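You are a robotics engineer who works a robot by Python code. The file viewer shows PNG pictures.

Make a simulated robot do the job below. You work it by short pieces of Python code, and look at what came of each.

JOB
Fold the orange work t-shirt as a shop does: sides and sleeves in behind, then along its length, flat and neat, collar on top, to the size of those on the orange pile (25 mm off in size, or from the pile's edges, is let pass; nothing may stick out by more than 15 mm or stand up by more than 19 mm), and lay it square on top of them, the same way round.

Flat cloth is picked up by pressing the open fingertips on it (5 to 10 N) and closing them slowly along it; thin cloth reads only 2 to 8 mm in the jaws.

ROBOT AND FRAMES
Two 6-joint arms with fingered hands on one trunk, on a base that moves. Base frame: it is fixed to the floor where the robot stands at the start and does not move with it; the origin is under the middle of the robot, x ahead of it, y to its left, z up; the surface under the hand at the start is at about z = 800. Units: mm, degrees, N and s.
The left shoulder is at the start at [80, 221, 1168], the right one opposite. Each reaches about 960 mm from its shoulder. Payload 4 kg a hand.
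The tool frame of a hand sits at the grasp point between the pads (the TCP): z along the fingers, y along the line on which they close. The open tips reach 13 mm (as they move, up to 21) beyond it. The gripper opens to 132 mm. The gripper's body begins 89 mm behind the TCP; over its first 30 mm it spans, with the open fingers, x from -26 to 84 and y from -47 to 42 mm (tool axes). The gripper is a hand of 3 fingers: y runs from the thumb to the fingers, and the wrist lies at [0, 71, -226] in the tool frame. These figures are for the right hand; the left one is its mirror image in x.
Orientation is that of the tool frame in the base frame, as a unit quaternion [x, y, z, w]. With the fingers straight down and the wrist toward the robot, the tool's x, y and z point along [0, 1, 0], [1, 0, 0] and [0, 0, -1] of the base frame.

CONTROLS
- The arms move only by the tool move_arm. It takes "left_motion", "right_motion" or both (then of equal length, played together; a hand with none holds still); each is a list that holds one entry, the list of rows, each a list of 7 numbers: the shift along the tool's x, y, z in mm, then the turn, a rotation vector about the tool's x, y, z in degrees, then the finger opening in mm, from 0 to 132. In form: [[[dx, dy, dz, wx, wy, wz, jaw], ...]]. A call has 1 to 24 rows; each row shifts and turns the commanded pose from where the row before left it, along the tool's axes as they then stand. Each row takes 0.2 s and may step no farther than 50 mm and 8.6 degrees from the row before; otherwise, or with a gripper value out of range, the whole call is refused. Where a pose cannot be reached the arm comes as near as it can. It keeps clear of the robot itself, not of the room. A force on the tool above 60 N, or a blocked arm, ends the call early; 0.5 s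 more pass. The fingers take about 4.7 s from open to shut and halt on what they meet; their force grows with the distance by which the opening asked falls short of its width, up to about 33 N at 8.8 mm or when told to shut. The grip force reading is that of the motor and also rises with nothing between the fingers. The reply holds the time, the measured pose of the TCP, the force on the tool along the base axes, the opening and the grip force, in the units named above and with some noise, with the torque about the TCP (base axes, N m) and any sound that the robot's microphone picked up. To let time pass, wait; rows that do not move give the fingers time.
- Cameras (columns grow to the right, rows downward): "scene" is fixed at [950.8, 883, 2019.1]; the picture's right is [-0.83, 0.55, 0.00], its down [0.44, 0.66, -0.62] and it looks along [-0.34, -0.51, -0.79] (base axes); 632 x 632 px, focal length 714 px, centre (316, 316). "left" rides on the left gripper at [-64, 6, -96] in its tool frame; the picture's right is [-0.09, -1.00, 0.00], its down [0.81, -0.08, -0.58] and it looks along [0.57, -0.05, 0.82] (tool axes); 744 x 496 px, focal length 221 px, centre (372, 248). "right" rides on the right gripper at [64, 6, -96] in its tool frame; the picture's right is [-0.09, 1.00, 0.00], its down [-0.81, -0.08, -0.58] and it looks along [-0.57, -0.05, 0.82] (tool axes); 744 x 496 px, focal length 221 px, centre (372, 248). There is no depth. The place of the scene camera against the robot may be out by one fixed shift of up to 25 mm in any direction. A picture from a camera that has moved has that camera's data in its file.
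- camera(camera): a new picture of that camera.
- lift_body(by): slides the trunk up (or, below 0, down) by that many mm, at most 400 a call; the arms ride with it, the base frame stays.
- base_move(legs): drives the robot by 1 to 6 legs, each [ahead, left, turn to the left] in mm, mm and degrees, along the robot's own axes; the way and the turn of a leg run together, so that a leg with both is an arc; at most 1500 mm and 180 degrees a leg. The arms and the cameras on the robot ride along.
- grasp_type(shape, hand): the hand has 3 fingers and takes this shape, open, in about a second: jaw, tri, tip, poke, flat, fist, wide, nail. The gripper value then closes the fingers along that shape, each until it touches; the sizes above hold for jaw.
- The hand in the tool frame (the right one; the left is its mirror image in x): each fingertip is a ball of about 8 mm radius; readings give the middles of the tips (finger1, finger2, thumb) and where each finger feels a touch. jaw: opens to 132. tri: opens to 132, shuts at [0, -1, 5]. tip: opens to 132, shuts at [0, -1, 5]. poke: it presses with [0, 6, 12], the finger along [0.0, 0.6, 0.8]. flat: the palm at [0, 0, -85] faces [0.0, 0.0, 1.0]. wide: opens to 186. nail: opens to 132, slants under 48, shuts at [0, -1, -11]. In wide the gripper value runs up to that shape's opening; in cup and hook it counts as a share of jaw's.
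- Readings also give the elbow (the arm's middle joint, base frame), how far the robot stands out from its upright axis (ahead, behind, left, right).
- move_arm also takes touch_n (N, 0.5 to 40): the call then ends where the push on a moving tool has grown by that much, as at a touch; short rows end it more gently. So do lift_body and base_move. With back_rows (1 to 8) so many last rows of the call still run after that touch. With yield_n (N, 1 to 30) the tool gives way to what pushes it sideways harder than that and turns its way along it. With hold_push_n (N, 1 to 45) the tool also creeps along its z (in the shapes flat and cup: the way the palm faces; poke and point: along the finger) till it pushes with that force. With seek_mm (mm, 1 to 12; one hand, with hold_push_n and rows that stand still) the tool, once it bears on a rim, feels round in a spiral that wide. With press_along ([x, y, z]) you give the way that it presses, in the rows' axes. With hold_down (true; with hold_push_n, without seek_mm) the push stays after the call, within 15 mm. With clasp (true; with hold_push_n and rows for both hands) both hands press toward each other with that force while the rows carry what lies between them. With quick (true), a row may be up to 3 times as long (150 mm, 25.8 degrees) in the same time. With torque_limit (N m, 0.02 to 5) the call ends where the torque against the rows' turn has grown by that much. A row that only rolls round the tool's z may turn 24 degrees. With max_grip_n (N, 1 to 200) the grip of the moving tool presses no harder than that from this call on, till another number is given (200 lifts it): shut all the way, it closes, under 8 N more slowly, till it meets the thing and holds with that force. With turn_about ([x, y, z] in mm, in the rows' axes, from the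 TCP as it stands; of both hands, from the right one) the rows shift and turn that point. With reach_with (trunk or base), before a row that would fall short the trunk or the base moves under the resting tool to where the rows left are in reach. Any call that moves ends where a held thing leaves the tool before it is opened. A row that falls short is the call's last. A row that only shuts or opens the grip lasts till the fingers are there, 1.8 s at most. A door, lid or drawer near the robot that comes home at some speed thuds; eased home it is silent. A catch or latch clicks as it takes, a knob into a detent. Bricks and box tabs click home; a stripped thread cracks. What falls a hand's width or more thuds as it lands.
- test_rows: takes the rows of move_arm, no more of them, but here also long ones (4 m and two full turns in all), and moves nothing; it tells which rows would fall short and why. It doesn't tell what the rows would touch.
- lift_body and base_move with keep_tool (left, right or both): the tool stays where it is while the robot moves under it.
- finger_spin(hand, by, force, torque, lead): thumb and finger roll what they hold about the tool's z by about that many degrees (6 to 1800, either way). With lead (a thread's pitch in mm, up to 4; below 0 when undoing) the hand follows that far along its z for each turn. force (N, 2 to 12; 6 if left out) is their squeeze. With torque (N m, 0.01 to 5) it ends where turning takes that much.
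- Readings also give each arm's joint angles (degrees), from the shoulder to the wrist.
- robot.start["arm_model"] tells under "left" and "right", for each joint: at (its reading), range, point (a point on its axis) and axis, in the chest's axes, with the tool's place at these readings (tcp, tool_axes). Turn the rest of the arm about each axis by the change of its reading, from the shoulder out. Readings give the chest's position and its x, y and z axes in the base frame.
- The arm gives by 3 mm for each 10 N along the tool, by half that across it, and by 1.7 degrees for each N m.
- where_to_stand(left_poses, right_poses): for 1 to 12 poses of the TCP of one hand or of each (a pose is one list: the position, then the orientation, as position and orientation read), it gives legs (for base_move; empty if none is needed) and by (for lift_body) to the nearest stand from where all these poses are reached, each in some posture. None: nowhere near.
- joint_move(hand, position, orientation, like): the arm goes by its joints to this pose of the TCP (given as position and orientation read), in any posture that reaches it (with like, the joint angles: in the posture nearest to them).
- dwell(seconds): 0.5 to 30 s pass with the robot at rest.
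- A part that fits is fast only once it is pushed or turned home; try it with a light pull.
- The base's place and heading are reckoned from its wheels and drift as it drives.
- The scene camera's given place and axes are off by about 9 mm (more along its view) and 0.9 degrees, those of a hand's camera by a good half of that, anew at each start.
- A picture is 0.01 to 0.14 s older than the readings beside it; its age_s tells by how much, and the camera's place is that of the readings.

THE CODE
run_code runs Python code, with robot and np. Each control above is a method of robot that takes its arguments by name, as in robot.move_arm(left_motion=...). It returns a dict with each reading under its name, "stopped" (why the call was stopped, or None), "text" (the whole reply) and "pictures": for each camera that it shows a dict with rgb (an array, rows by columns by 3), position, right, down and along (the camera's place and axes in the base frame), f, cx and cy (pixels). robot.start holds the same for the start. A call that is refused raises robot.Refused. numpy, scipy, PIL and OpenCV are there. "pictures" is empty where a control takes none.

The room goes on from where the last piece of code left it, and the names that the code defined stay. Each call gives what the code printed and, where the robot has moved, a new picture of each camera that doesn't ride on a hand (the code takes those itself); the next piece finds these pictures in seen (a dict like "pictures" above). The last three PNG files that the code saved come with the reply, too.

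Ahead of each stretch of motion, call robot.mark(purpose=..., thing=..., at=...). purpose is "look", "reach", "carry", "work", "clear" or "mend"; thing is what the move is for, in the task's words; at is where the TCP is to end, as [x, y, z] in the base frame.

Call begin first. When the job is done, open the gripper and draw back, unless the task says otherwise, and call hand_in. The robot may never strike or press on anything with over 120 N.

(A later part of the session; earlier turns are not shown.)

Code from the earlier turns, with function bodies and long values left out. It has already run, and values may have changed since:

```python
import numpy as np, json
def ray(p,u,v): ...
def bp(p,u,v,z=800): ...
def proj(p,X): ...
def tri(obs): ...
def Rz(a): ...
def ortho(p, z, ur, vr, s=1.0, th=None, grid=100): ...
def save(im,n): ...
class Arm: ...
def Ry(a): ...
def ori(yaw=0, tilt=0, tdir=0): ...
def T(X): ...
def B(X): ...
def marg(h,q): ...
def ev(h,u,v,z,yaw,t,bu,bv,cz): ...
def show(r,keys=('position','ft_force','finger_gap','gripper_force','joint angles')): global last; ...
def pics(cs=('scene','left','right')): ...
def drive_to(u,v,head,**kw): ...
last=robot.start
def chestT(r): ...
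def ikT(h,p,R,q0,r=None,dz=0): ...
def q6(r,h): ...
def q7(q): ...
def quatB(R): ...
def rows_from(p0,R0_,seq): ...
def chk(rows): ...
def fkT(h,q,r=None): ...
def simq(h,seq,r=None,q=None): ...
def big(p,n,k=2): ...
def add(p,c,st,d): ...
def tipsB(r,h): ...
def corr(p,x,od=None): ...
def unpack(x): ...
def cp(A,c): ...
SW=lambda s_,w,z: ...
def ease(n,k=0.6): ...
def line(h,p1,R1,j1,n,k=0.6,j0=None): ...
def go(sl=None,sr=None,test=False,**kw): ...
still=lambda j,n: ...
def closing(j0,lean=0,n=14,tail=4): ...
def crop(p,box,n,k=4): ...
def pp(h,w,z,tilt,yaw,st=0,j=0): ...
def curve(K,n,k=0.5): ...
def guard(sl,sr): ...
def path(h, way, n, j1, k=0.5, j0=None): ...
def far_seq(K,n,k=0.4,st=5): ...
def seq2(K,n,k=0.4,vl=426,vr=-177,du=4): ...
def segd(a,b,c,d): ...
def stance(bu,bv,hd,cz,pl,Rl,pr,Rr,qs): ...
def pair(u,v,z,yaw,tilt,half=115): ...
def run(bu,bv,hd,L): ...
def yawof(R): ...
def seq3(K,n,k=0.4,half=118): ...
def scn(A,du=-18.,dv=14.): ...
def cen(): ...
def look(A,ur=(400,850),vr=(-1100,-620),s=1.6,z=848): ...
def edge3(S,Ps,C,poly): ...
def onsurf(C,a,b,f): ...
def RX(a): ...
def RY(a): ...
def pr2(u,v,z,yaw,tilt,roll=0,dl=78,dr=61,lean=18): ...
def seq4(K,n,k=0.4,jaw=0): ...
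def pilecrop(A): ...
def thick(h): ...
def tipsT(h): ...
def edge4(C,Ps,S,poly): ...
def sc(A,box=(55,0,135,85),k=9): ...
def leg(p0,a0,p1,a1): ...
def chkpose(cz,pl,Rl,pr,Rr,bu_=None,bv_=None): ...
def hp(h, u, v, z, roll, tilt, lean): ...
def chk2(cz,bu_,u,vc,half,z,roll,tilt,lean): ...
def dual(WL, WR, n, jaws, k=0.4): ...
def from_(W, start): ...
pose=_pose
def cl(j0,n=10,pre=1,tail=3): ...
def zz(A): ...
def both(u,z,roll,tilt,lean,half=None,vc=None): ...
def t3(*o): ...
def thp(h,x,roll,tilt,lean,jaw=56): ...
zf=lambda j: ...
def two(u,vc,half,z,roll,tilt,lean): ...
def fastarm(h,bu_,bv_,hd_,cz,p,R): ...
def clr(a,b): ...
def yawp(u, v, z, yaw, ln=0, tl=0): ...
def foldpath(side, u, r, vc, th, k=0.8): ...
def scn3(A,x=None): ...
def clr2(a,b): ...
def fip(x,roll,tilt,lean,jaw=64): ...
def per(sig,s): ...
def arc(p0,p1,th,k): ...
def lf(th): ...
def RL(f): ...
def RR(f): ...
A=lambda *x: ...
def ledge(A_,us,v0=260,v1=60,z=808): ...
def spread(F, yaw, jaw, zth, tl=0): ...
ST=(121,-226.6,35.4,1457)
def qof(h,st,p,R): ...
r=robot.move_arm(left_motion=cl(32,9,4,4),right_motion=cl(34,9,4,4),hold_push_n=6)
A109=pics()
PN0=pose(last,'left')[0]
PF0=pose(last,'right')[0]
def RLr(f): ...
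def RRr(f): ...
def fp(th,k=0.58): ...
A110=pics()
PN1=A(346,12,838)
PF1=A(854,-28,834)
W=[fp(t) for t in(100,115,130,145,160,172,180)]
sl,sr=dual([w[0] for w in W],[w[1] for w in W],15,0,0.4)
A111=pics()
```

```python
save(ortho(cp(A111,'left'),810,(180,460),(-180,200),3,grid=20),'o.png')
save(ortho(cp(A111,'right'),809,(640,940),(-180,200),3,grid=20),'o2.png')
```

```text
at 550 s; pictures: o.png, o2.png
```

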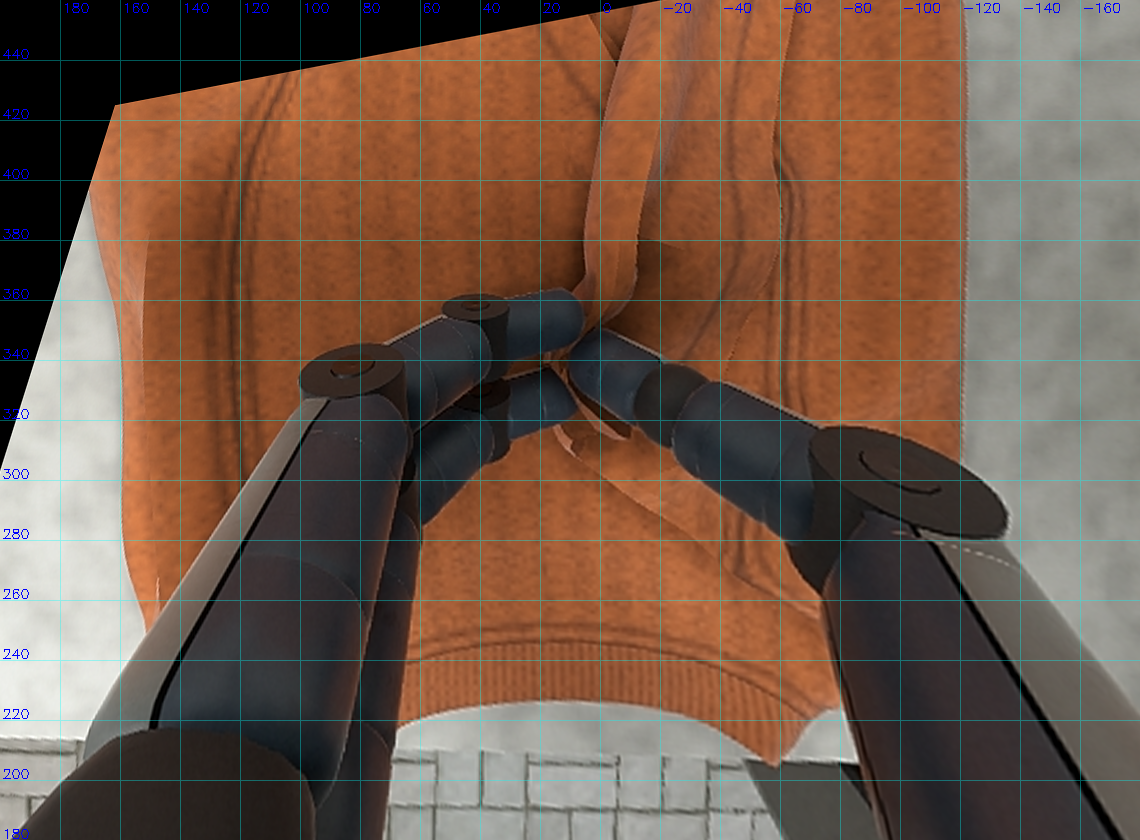

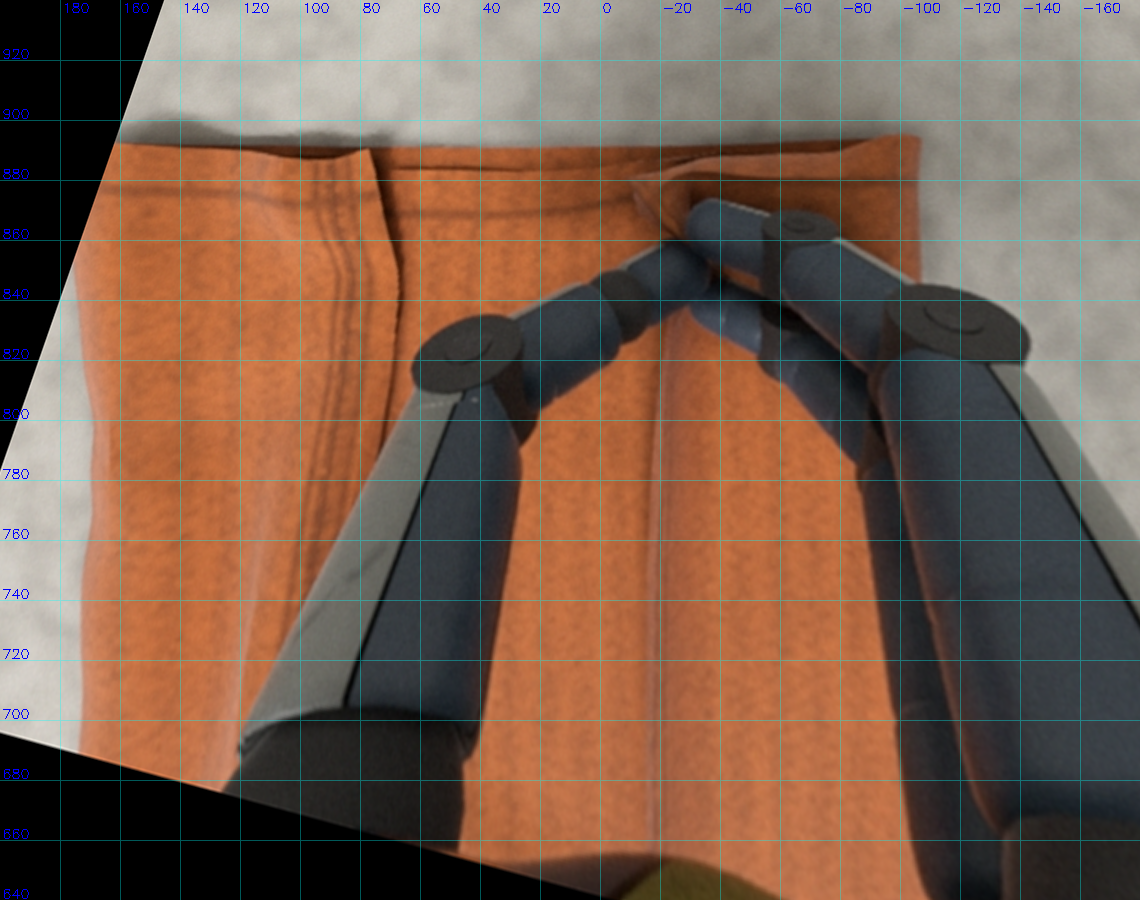

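```python
sl,sr=dual([(A(346,22,835),RLr(1)),(A(347,26,829),RLr(1))],[(A(854,-16,830),RRr(1)),(A(853,-12,823),RRr(1))],6,0,0.5)
if guard(sl,sr): go(sl,sr)
A112=pics();big(A112['left'],'l.png');big(A112['right'],'r.png')
save(ortho(scn3(A112),808,(150,980),(-380,300),1.3,grid=50),'o.png')
print(ledge(A112,range(240,900,40)));print(ledge(A112,range(240,900,40),-330,-50))
print(tipsT('left'),tipsT('right'))
```

```text
t 552.0 stopped None base [22.6, -255.7, 12.4] chest [24.4, -250.8, 1456.9]
  left T [347.6  25.9 829.6] F [-2.   1.  -1.1] gap 8.6 gf 32.9 q [-5.2, -17.8, 0.0, 104.2, 51.6, -99.3, 56.1]
  right T [853.8 -12.9 823.7] F [1.7 0.2 0.2] gap 5.4 gf 14.9 q [1.4, 29.9, 0.0, 47.9, 21.4, -45.8, 102.7]
240:150.0 280:152.5 320:161.0 360:164.0 400:162.0 440:164.0 480:165.5 520:168.5 560:169.5 600:171.0 640:173.0 680:173.5 720:174.5 760:175.0 800:174.0 840:171.5 880:167.0
240:None 280:None 320:-121.5 360:-80.5 400:-122.0 440:-122.5 480:-123.5 520:-121.0 560:-119.0 600:-118.0 640:-118.0 680:-117.5 720:-116.5 760:-115.0 800:-96.0 840:None 880:-99.0
[array([359.9,  33.4, 830.2]), array([337.1,  31.7, 823.5]), array([347.9,  19.6, 831. ])] [array([866.3, -19.1, 827.1]), array([844.3, -20.1, 816.8]), array([853.8,  -8. , 821.5])]
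at 552 s; pictures: scene, l.png, r.png, o.png
```

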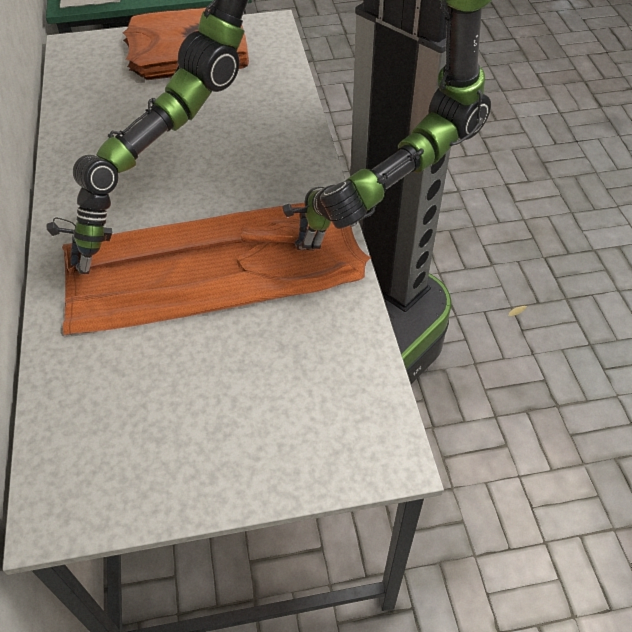

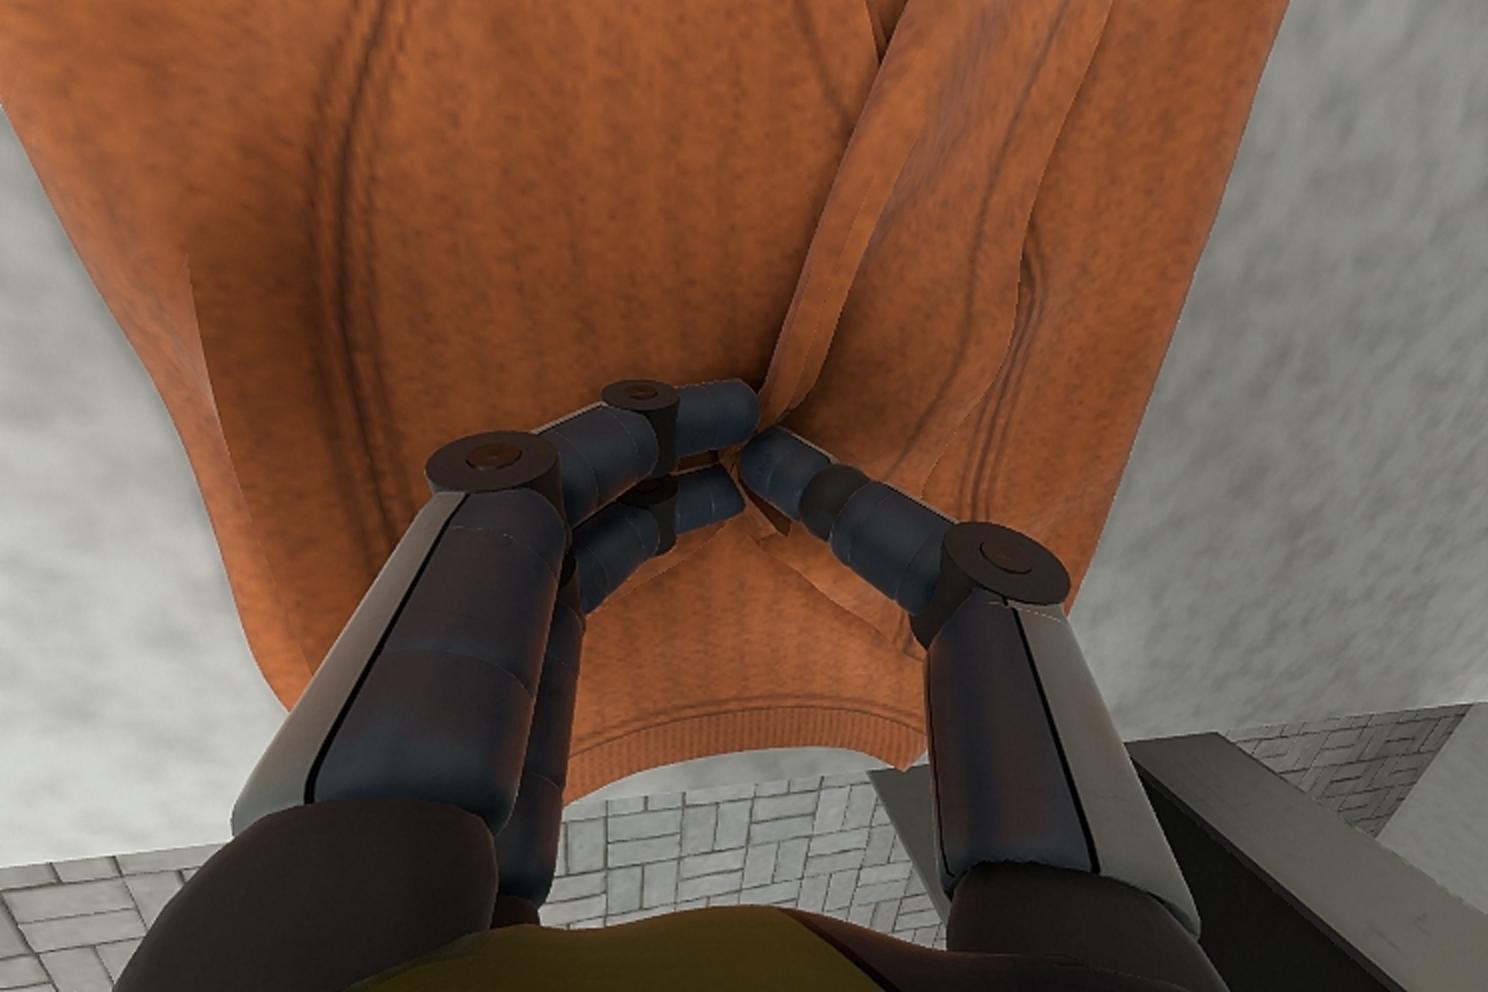

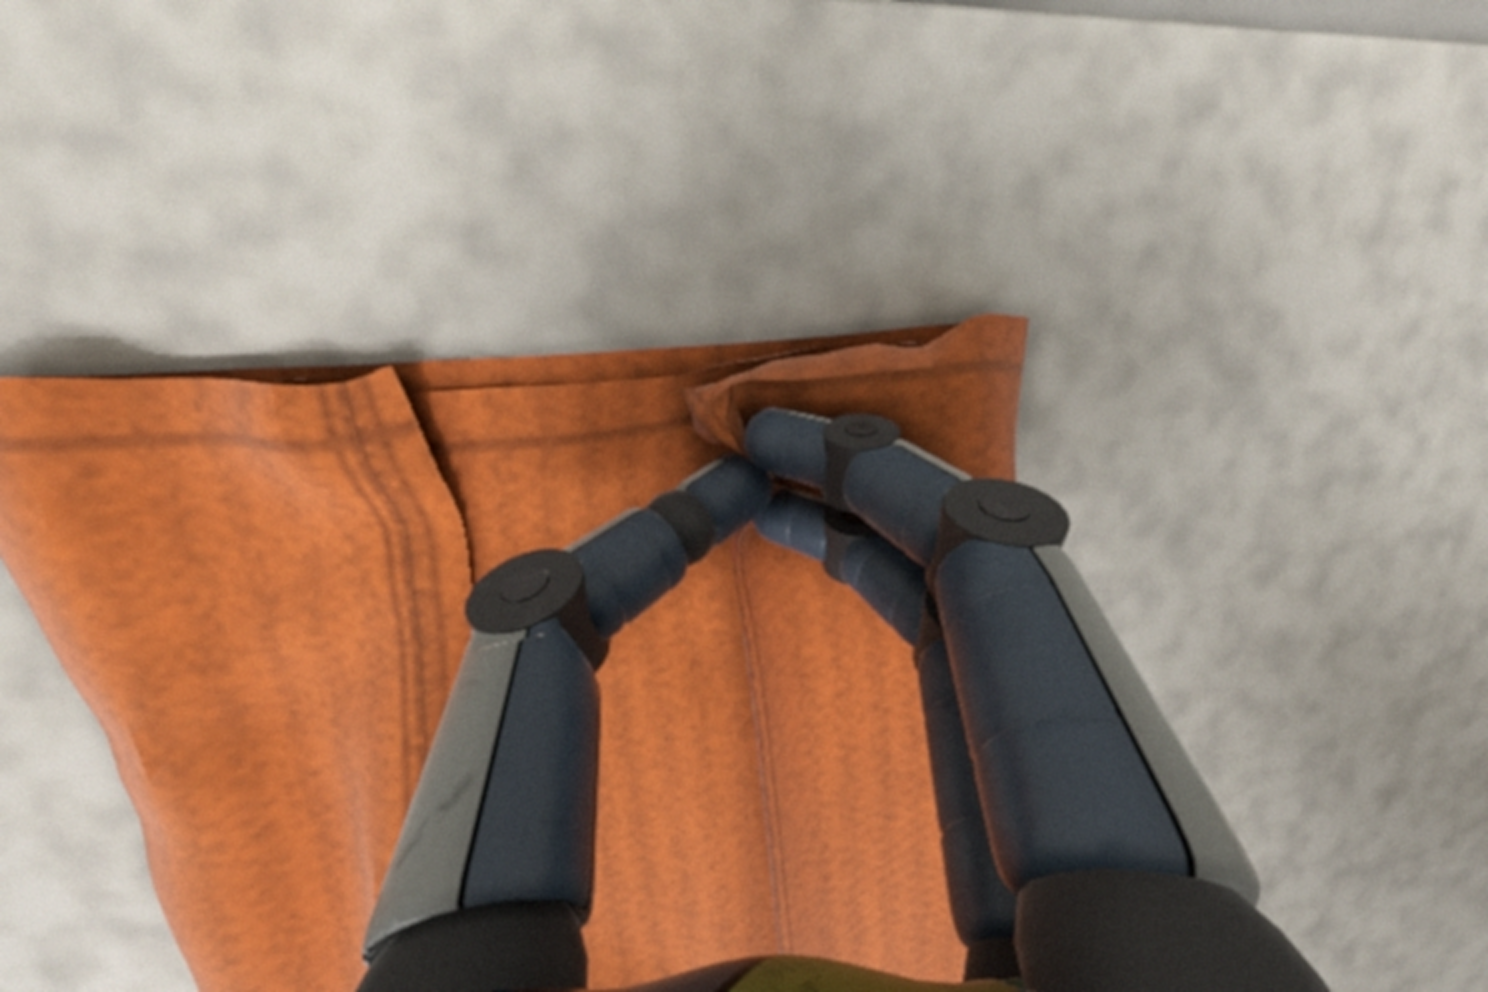

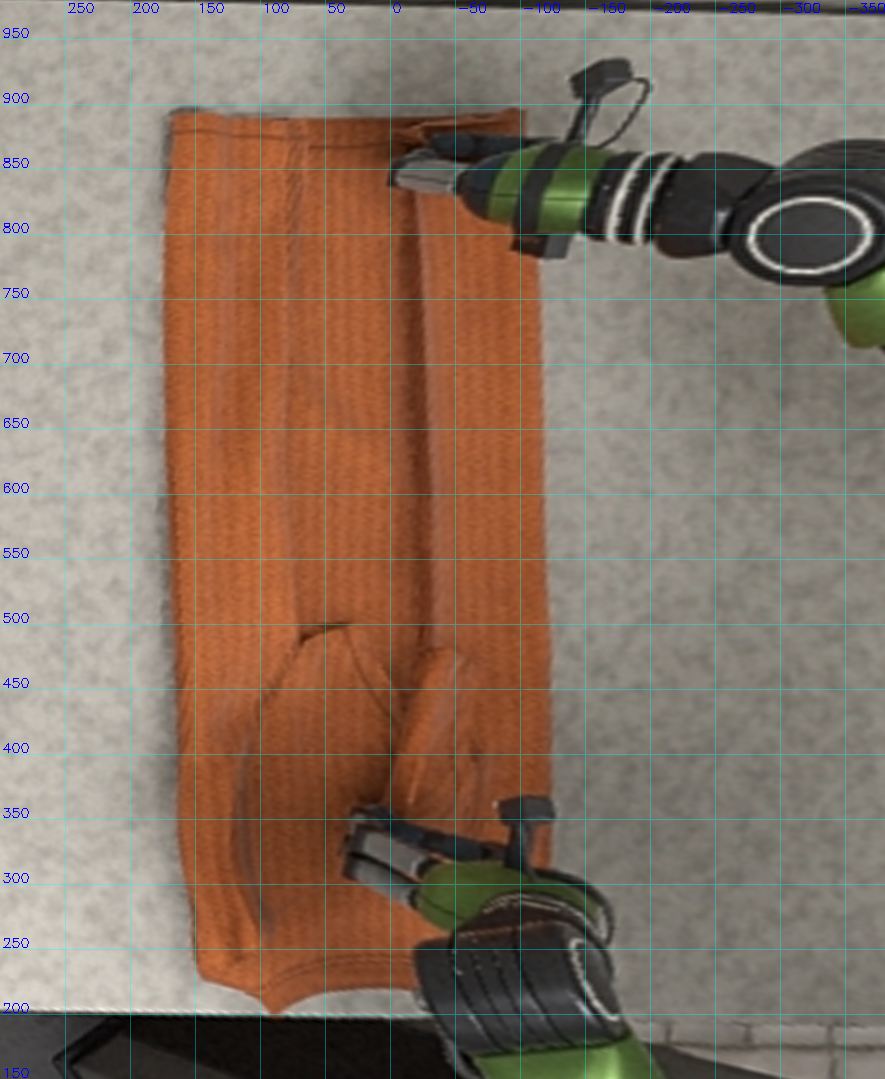

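```python
pl,Rl=pose(last,'left');pr,Rr=pose(last,'right')
Rl2=yawp(0,0,0,84,0,10)[1]
WL=[(pl+A(0,1,1),Rl),(pl+A(0,6,3),Rl),(pl+A(0,16,8),Rl),(pl+A(8,12,40),Rl),(A(385,-15,885),Rl2)]
WR=[(pr+A(0,1,1),Rr),(pr+A(0,6,2),Rr),(pr+A(0,24,2),Rr),(pr+A(-4,32,25),RRr(.8)),(A(835,10,885),RRr(.6))]
sl=[(pl,Rl,10.),(pl,Rl,16.),(pl+A(0,1,0),Rl,22.),(pl+A(0,3,1),Rl,28.)];sr=[(pr,Rr,10.),(pr,Rr,16.),(pr+A(0,1,0),Rr,22.),(pr+A(0,3,1),Rr,28.)]
a,b=dual(WL[1:],WR[1:],14,30,0.3)
sl+=a[1:];sr+=b[1:]
robot.mark(purpose='clear',thing='right side and sleeve of the t-shirt',at=[float(x) for x in B([385,-15,885])])
if guard(sl,sr): go(sl,sr)
A113=pics();big(A113['left'],'l.png');big(A113['right'],'r.png')
save(ortho(scn3(A113),808,(150,980),(-380,300),1.3,grid=50),'o.png')
print(ledge(A113,range(240,900,40)));print(ledge(A113,range(240,900,40),-330,-50))
```

```text
t 556.7 stopped None base [22.6, -255.7, 12.4] chest [24.6, -251.0, 1456.9]
  left T [384.7 -15.2 884.7] F [-1.4  1.2 -0.6] gap 29.6 gf 0.1 q [-25.7, -12.4, 0.0, 113.1, 40.7, -100.3, 78.3]
  right T [834.4  10.6 884.8] F [ 1.2  0.3 -0.7] gap 30.1 gf 0.1 q [1.1, 28.0, 0.0, 62.2, 24.6, -59.4, 109.6]
240:150.0 280:152.0 320:161.5 360:164.5 400:162.5 440:163.5 480:165.5 520:168.5 560:169.5 600:171.0 640:173.5 680:173.5 720:174.5 760:174.5 800:174.0 840:171.0 880:167.5
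240:-118.0 280:-120.0 320:-122.5 360:-110.5 400:-122.5 440:-121.0 480:-123.0 520:-120.5 560:-119.0 600:-118.0 640:-118.0 680:-116.5 720:-116.0 760:-114.0 800:-113.0 840:None 880:-107.0
at 557 s; pictures: scene, l.png, r.png, o.png
```

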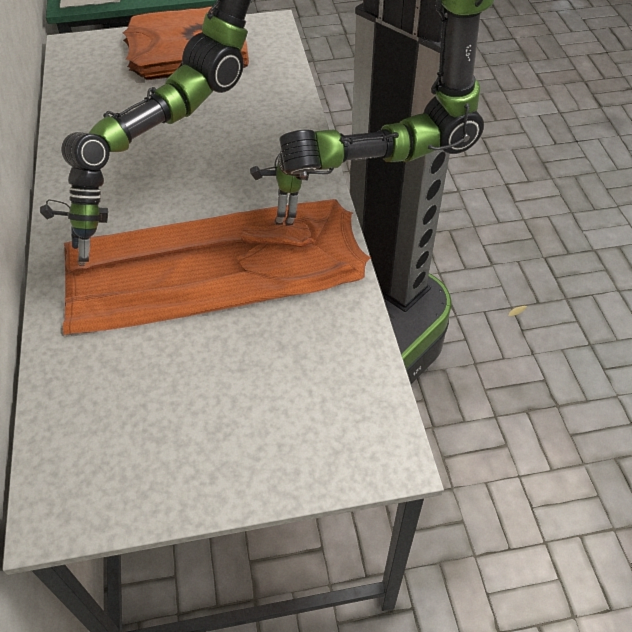

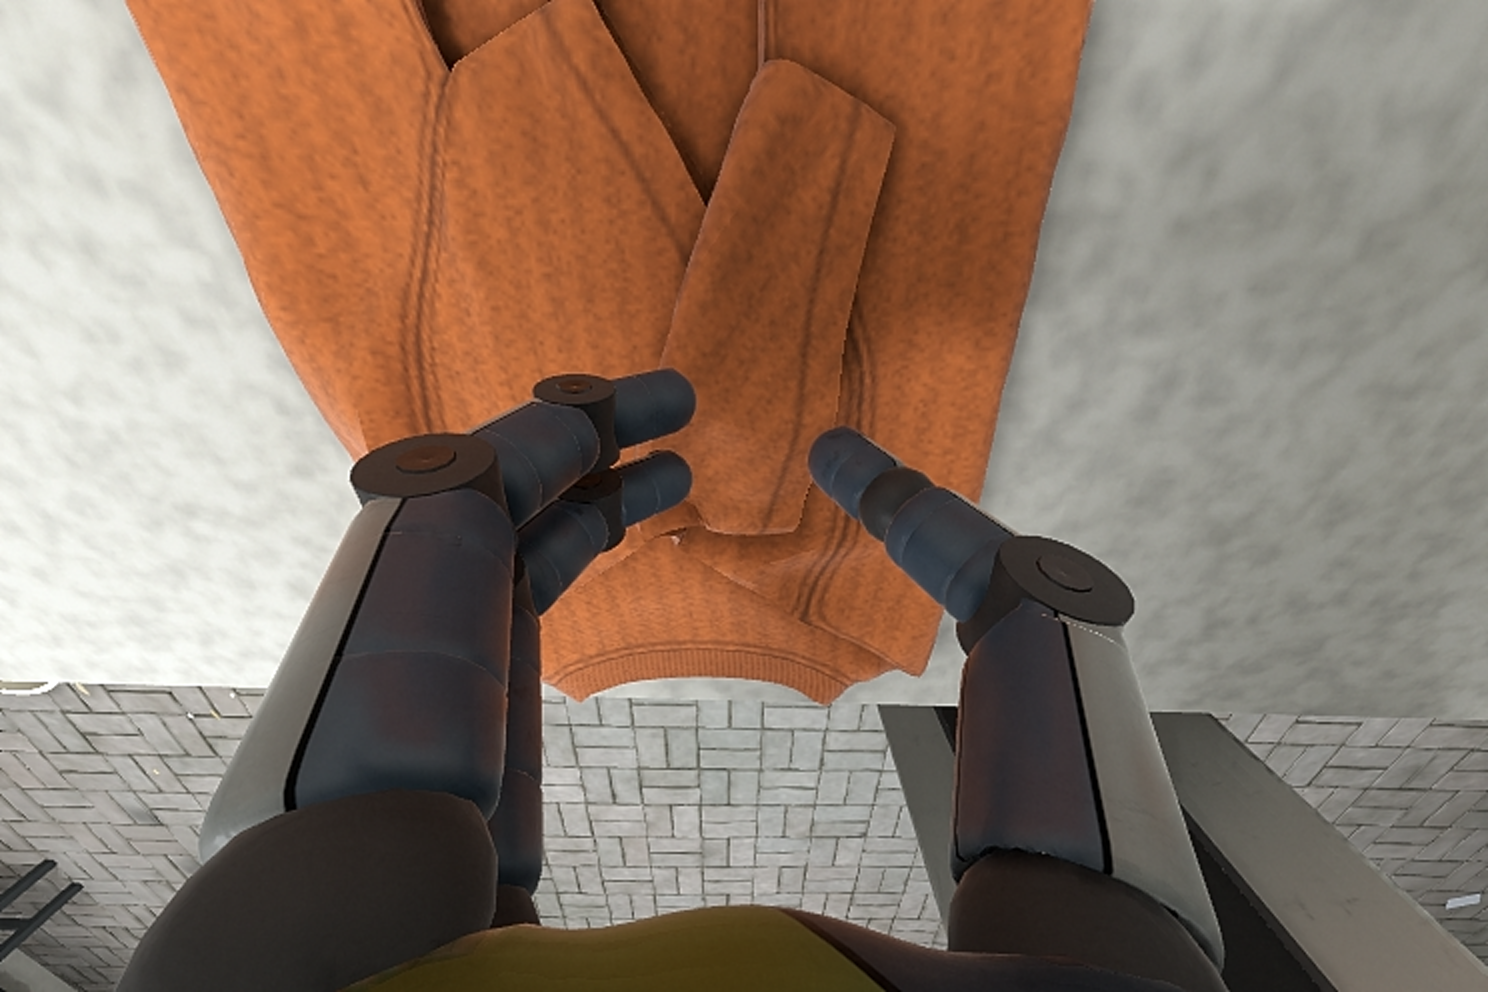

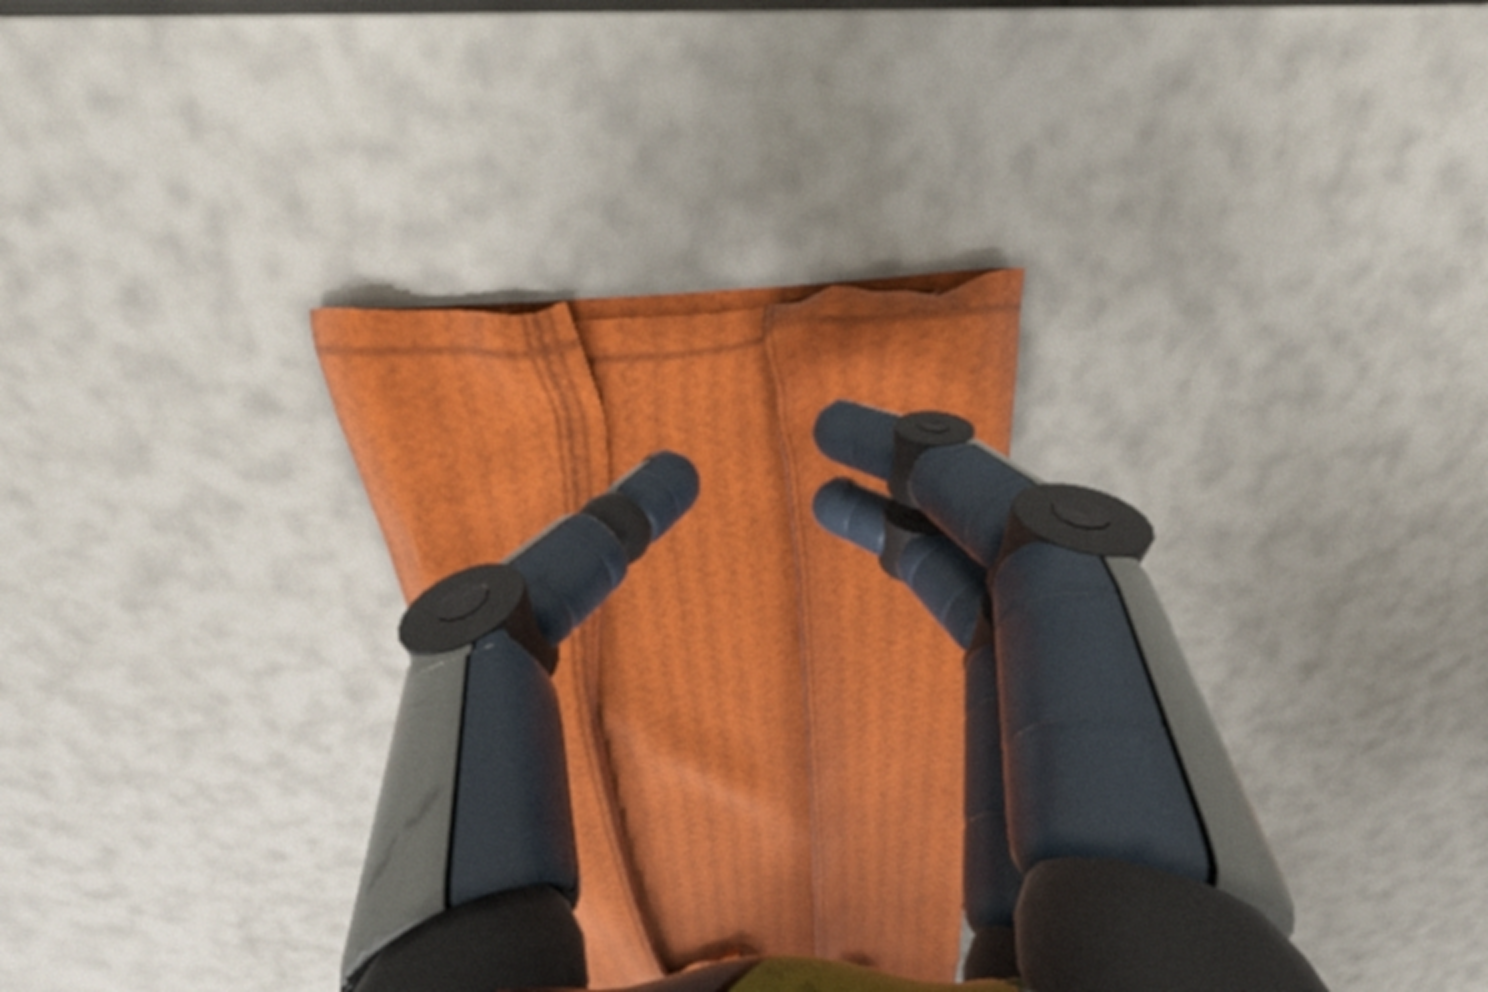

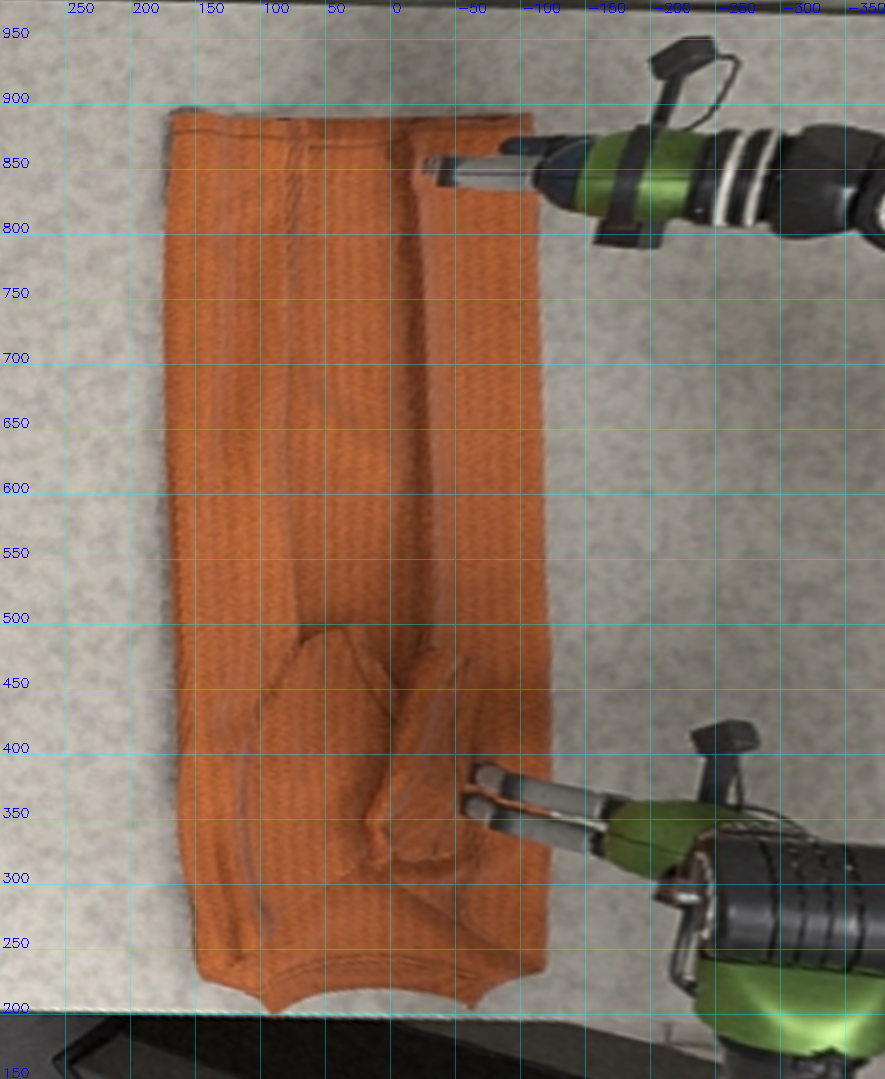

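```python
save(ortho(cp(A113,'left'),815,(220,520),(-140,120),3.5,grid=20),'o.png')
save(ortho(scn3(A113),815,(220,520),(-140,120),3.5,grid=20),'o2.png')
def spread2(Tp,yaw,jaw,zf,tl=0):
    # thumb tip at Tp, fingers' middle at height zf
    sep=jaw+17.;a=np.degrees(np.arcsin((zf-Tp[2])/sep))
    R=ori(0,tl,0)@ori(0,0,0).T@ori(0,a,yaw)@ori(0,0,0).T@ori(yaw,0,0)
    return np.array(Tp,float)-R@np.array([0,-jaw/2-8.5,4.0]),R
for yaw in(72,80):
  for tl in(0,5):
    print(yaw,tl,[qof('left',ST,*spread2(A(395,-98,816),yaw,j,819,tl)) for j in(10,70,130)])
```

```text
72 0 [(17, [-42.0, -3.0, 95.0, 33.0, -98.0, 81.0]), (13, [-35.0, -1.0, 92.0, 37.0, -102.0, 76.0]), (10, [-30.0, 0.0, 90.0, 37.0, -105.0, 72.0])]
72 5 [(21, [-42.0, -7.0, 98.0, 33.0, -94.0, 79.0]), (16, [-35.0, -5.0, 96.0, 36.0, -99.0, 73.0]), (13, [-30.0, -3.0, 94.0, 37.0, -102.0, 69.0])]
80 0 [(21, [-42.0, -5.0, 96.0, 34.0, -94.0, 88.0]), (17, [-34.0, -4.0, 95.0, 38.0, -98.0, 82.0]), (14, [-29.0, -2.0, 93.0, 38.0, -101.0, 77.0])]
80 5 [(26, [-42.0, -8.0, 99.0, 33.0, -89.0, 85.0]), (21, [-34.0, -7.0, 98.0, 38.0, -94.0, 79.0]), (17, [-28.0, -6.0, 97.0, 38.0, -98.0, 74.0])]
at 557 s; pictures: o.png, o2.png
```

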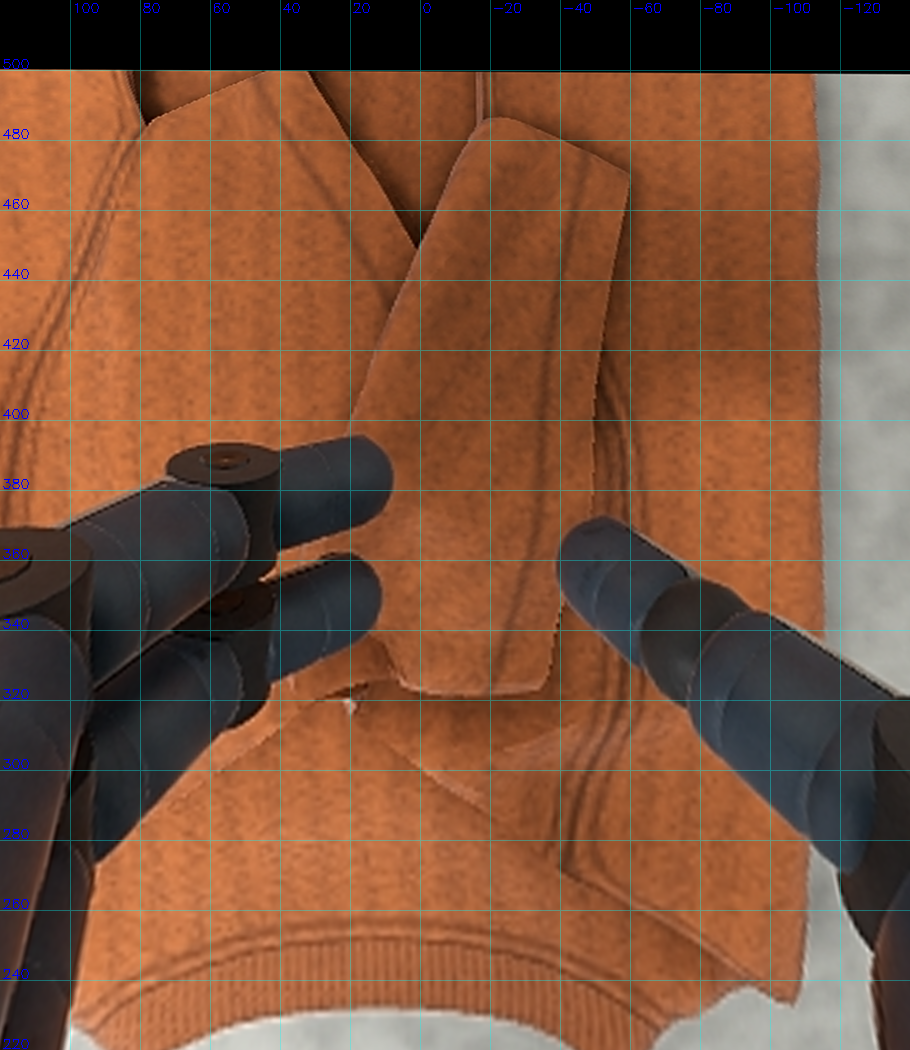

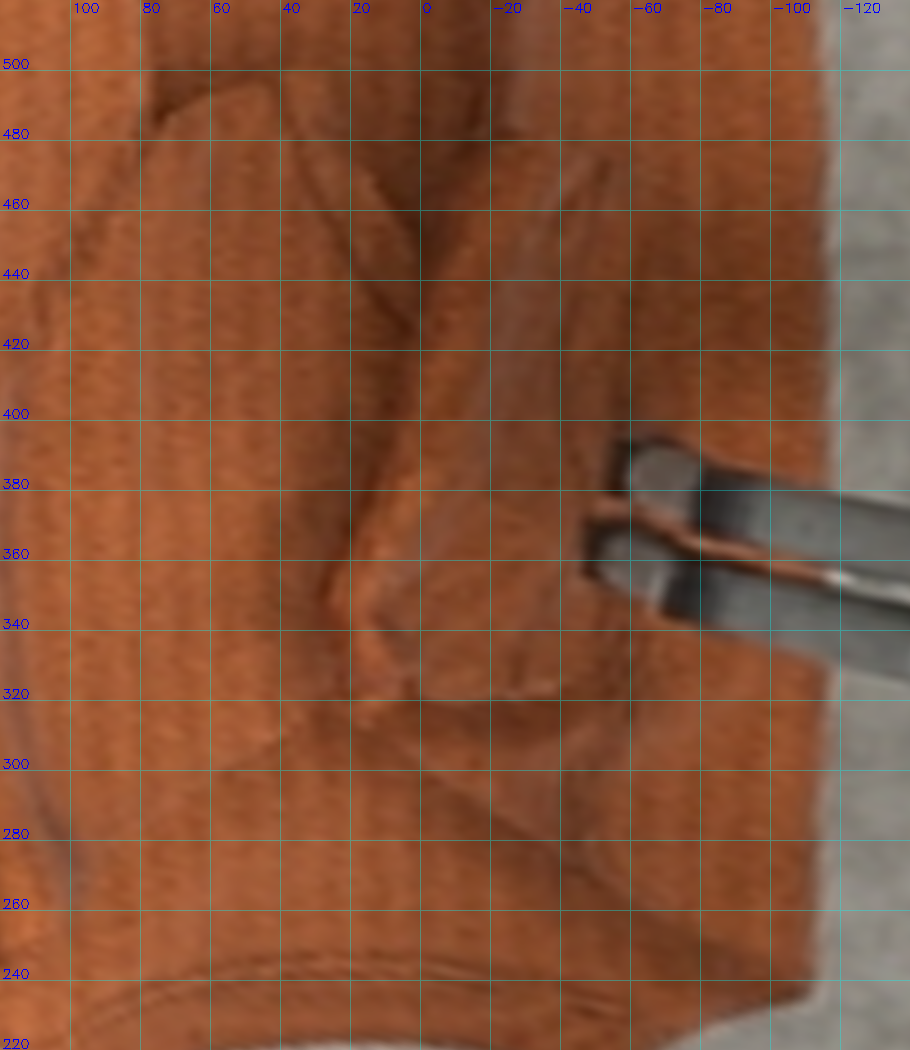

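```python
TP=A(389,-95,815.5)
pa,Ra=spread2(TP,74,13,818)
sl,_=dual([(pa+A(0,4,30),Ra),(pa,Ra)],None,9,[30,13,13],0.6)
robot.mark(purpose='work',thing='cuff of the right sleeve',at=[float(x) for x in B(spread2(TP,74,128,822)[0])])
if guard(sl,None):
    go(sl,None);print(tipsT('left'))
    A114=pics(('left',));big(A114['left'],'l0.png')
    js=np.linspace(13,130,23)[1:]
    sl=[(*spread2(TP,74,j,float(np.interp(j,[13,50,85,130],[817.5,817.5,821,821.5]))),float(j)) for j in js];sl+=[sl[-1]]*2
    if guard(sl,None): go(sl,None)
print(tipsT('left'))
A115=pics();big(A115['left'],'l.png')
save(ortho(scn3(A115),808,(150,980),(-380,300),1.3,grid=50),'o.png')
```

```text
t 558.9 stopped None base [22.6, -255.7, 12.4] chest [24.7, -251.2, 1457.0]
  left T [392.5 -80.9 820.3] F [-1.3  0.8  2.2] gap 12.5 gf 0.1 q [-41.5, -4.2, 0.0, 95.8, 34.6, -97.5, 82.6]
  right T [834.5  10.2 885. ] F [ 1.  -0.4 -1. ] gap 30.1 gf 0.0 q [1.1, 27.9, 0.0, 62.3, 24.6, -59.5, 109.7]
[array([408. , -70.1, 816.2]), array([385.7, -62.9, 816.2]), array([388.2, -94.4, 815.4])]
t 563.9 stopped None base [22.6, -255.7, 12.4] chest [24.9, -251.1, 1456.9]
  left T [408.6 -23.8 822.2] F [-1.3  0.5  0.4] gap 130.6 gf 0.1 q [-30.6, -1.7, 0.0, 93.1, 36.1, -103.5, 74.1]
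  right T [834.5  10.3 885. ] F [ 1.5  0.1 -0.8] gap 30.1 gf 0.1 q [1.1, 27.9, 0.0, 62.4, 24.6, -59.5, 109.7]
[array([440.3,  43.3, 819.2]), array([417.1,  49.6, 819.7]), array([388.1, -95.5, 815.2])]
at 564 s; pictures: scene, l0.png, l.png, o.png
```

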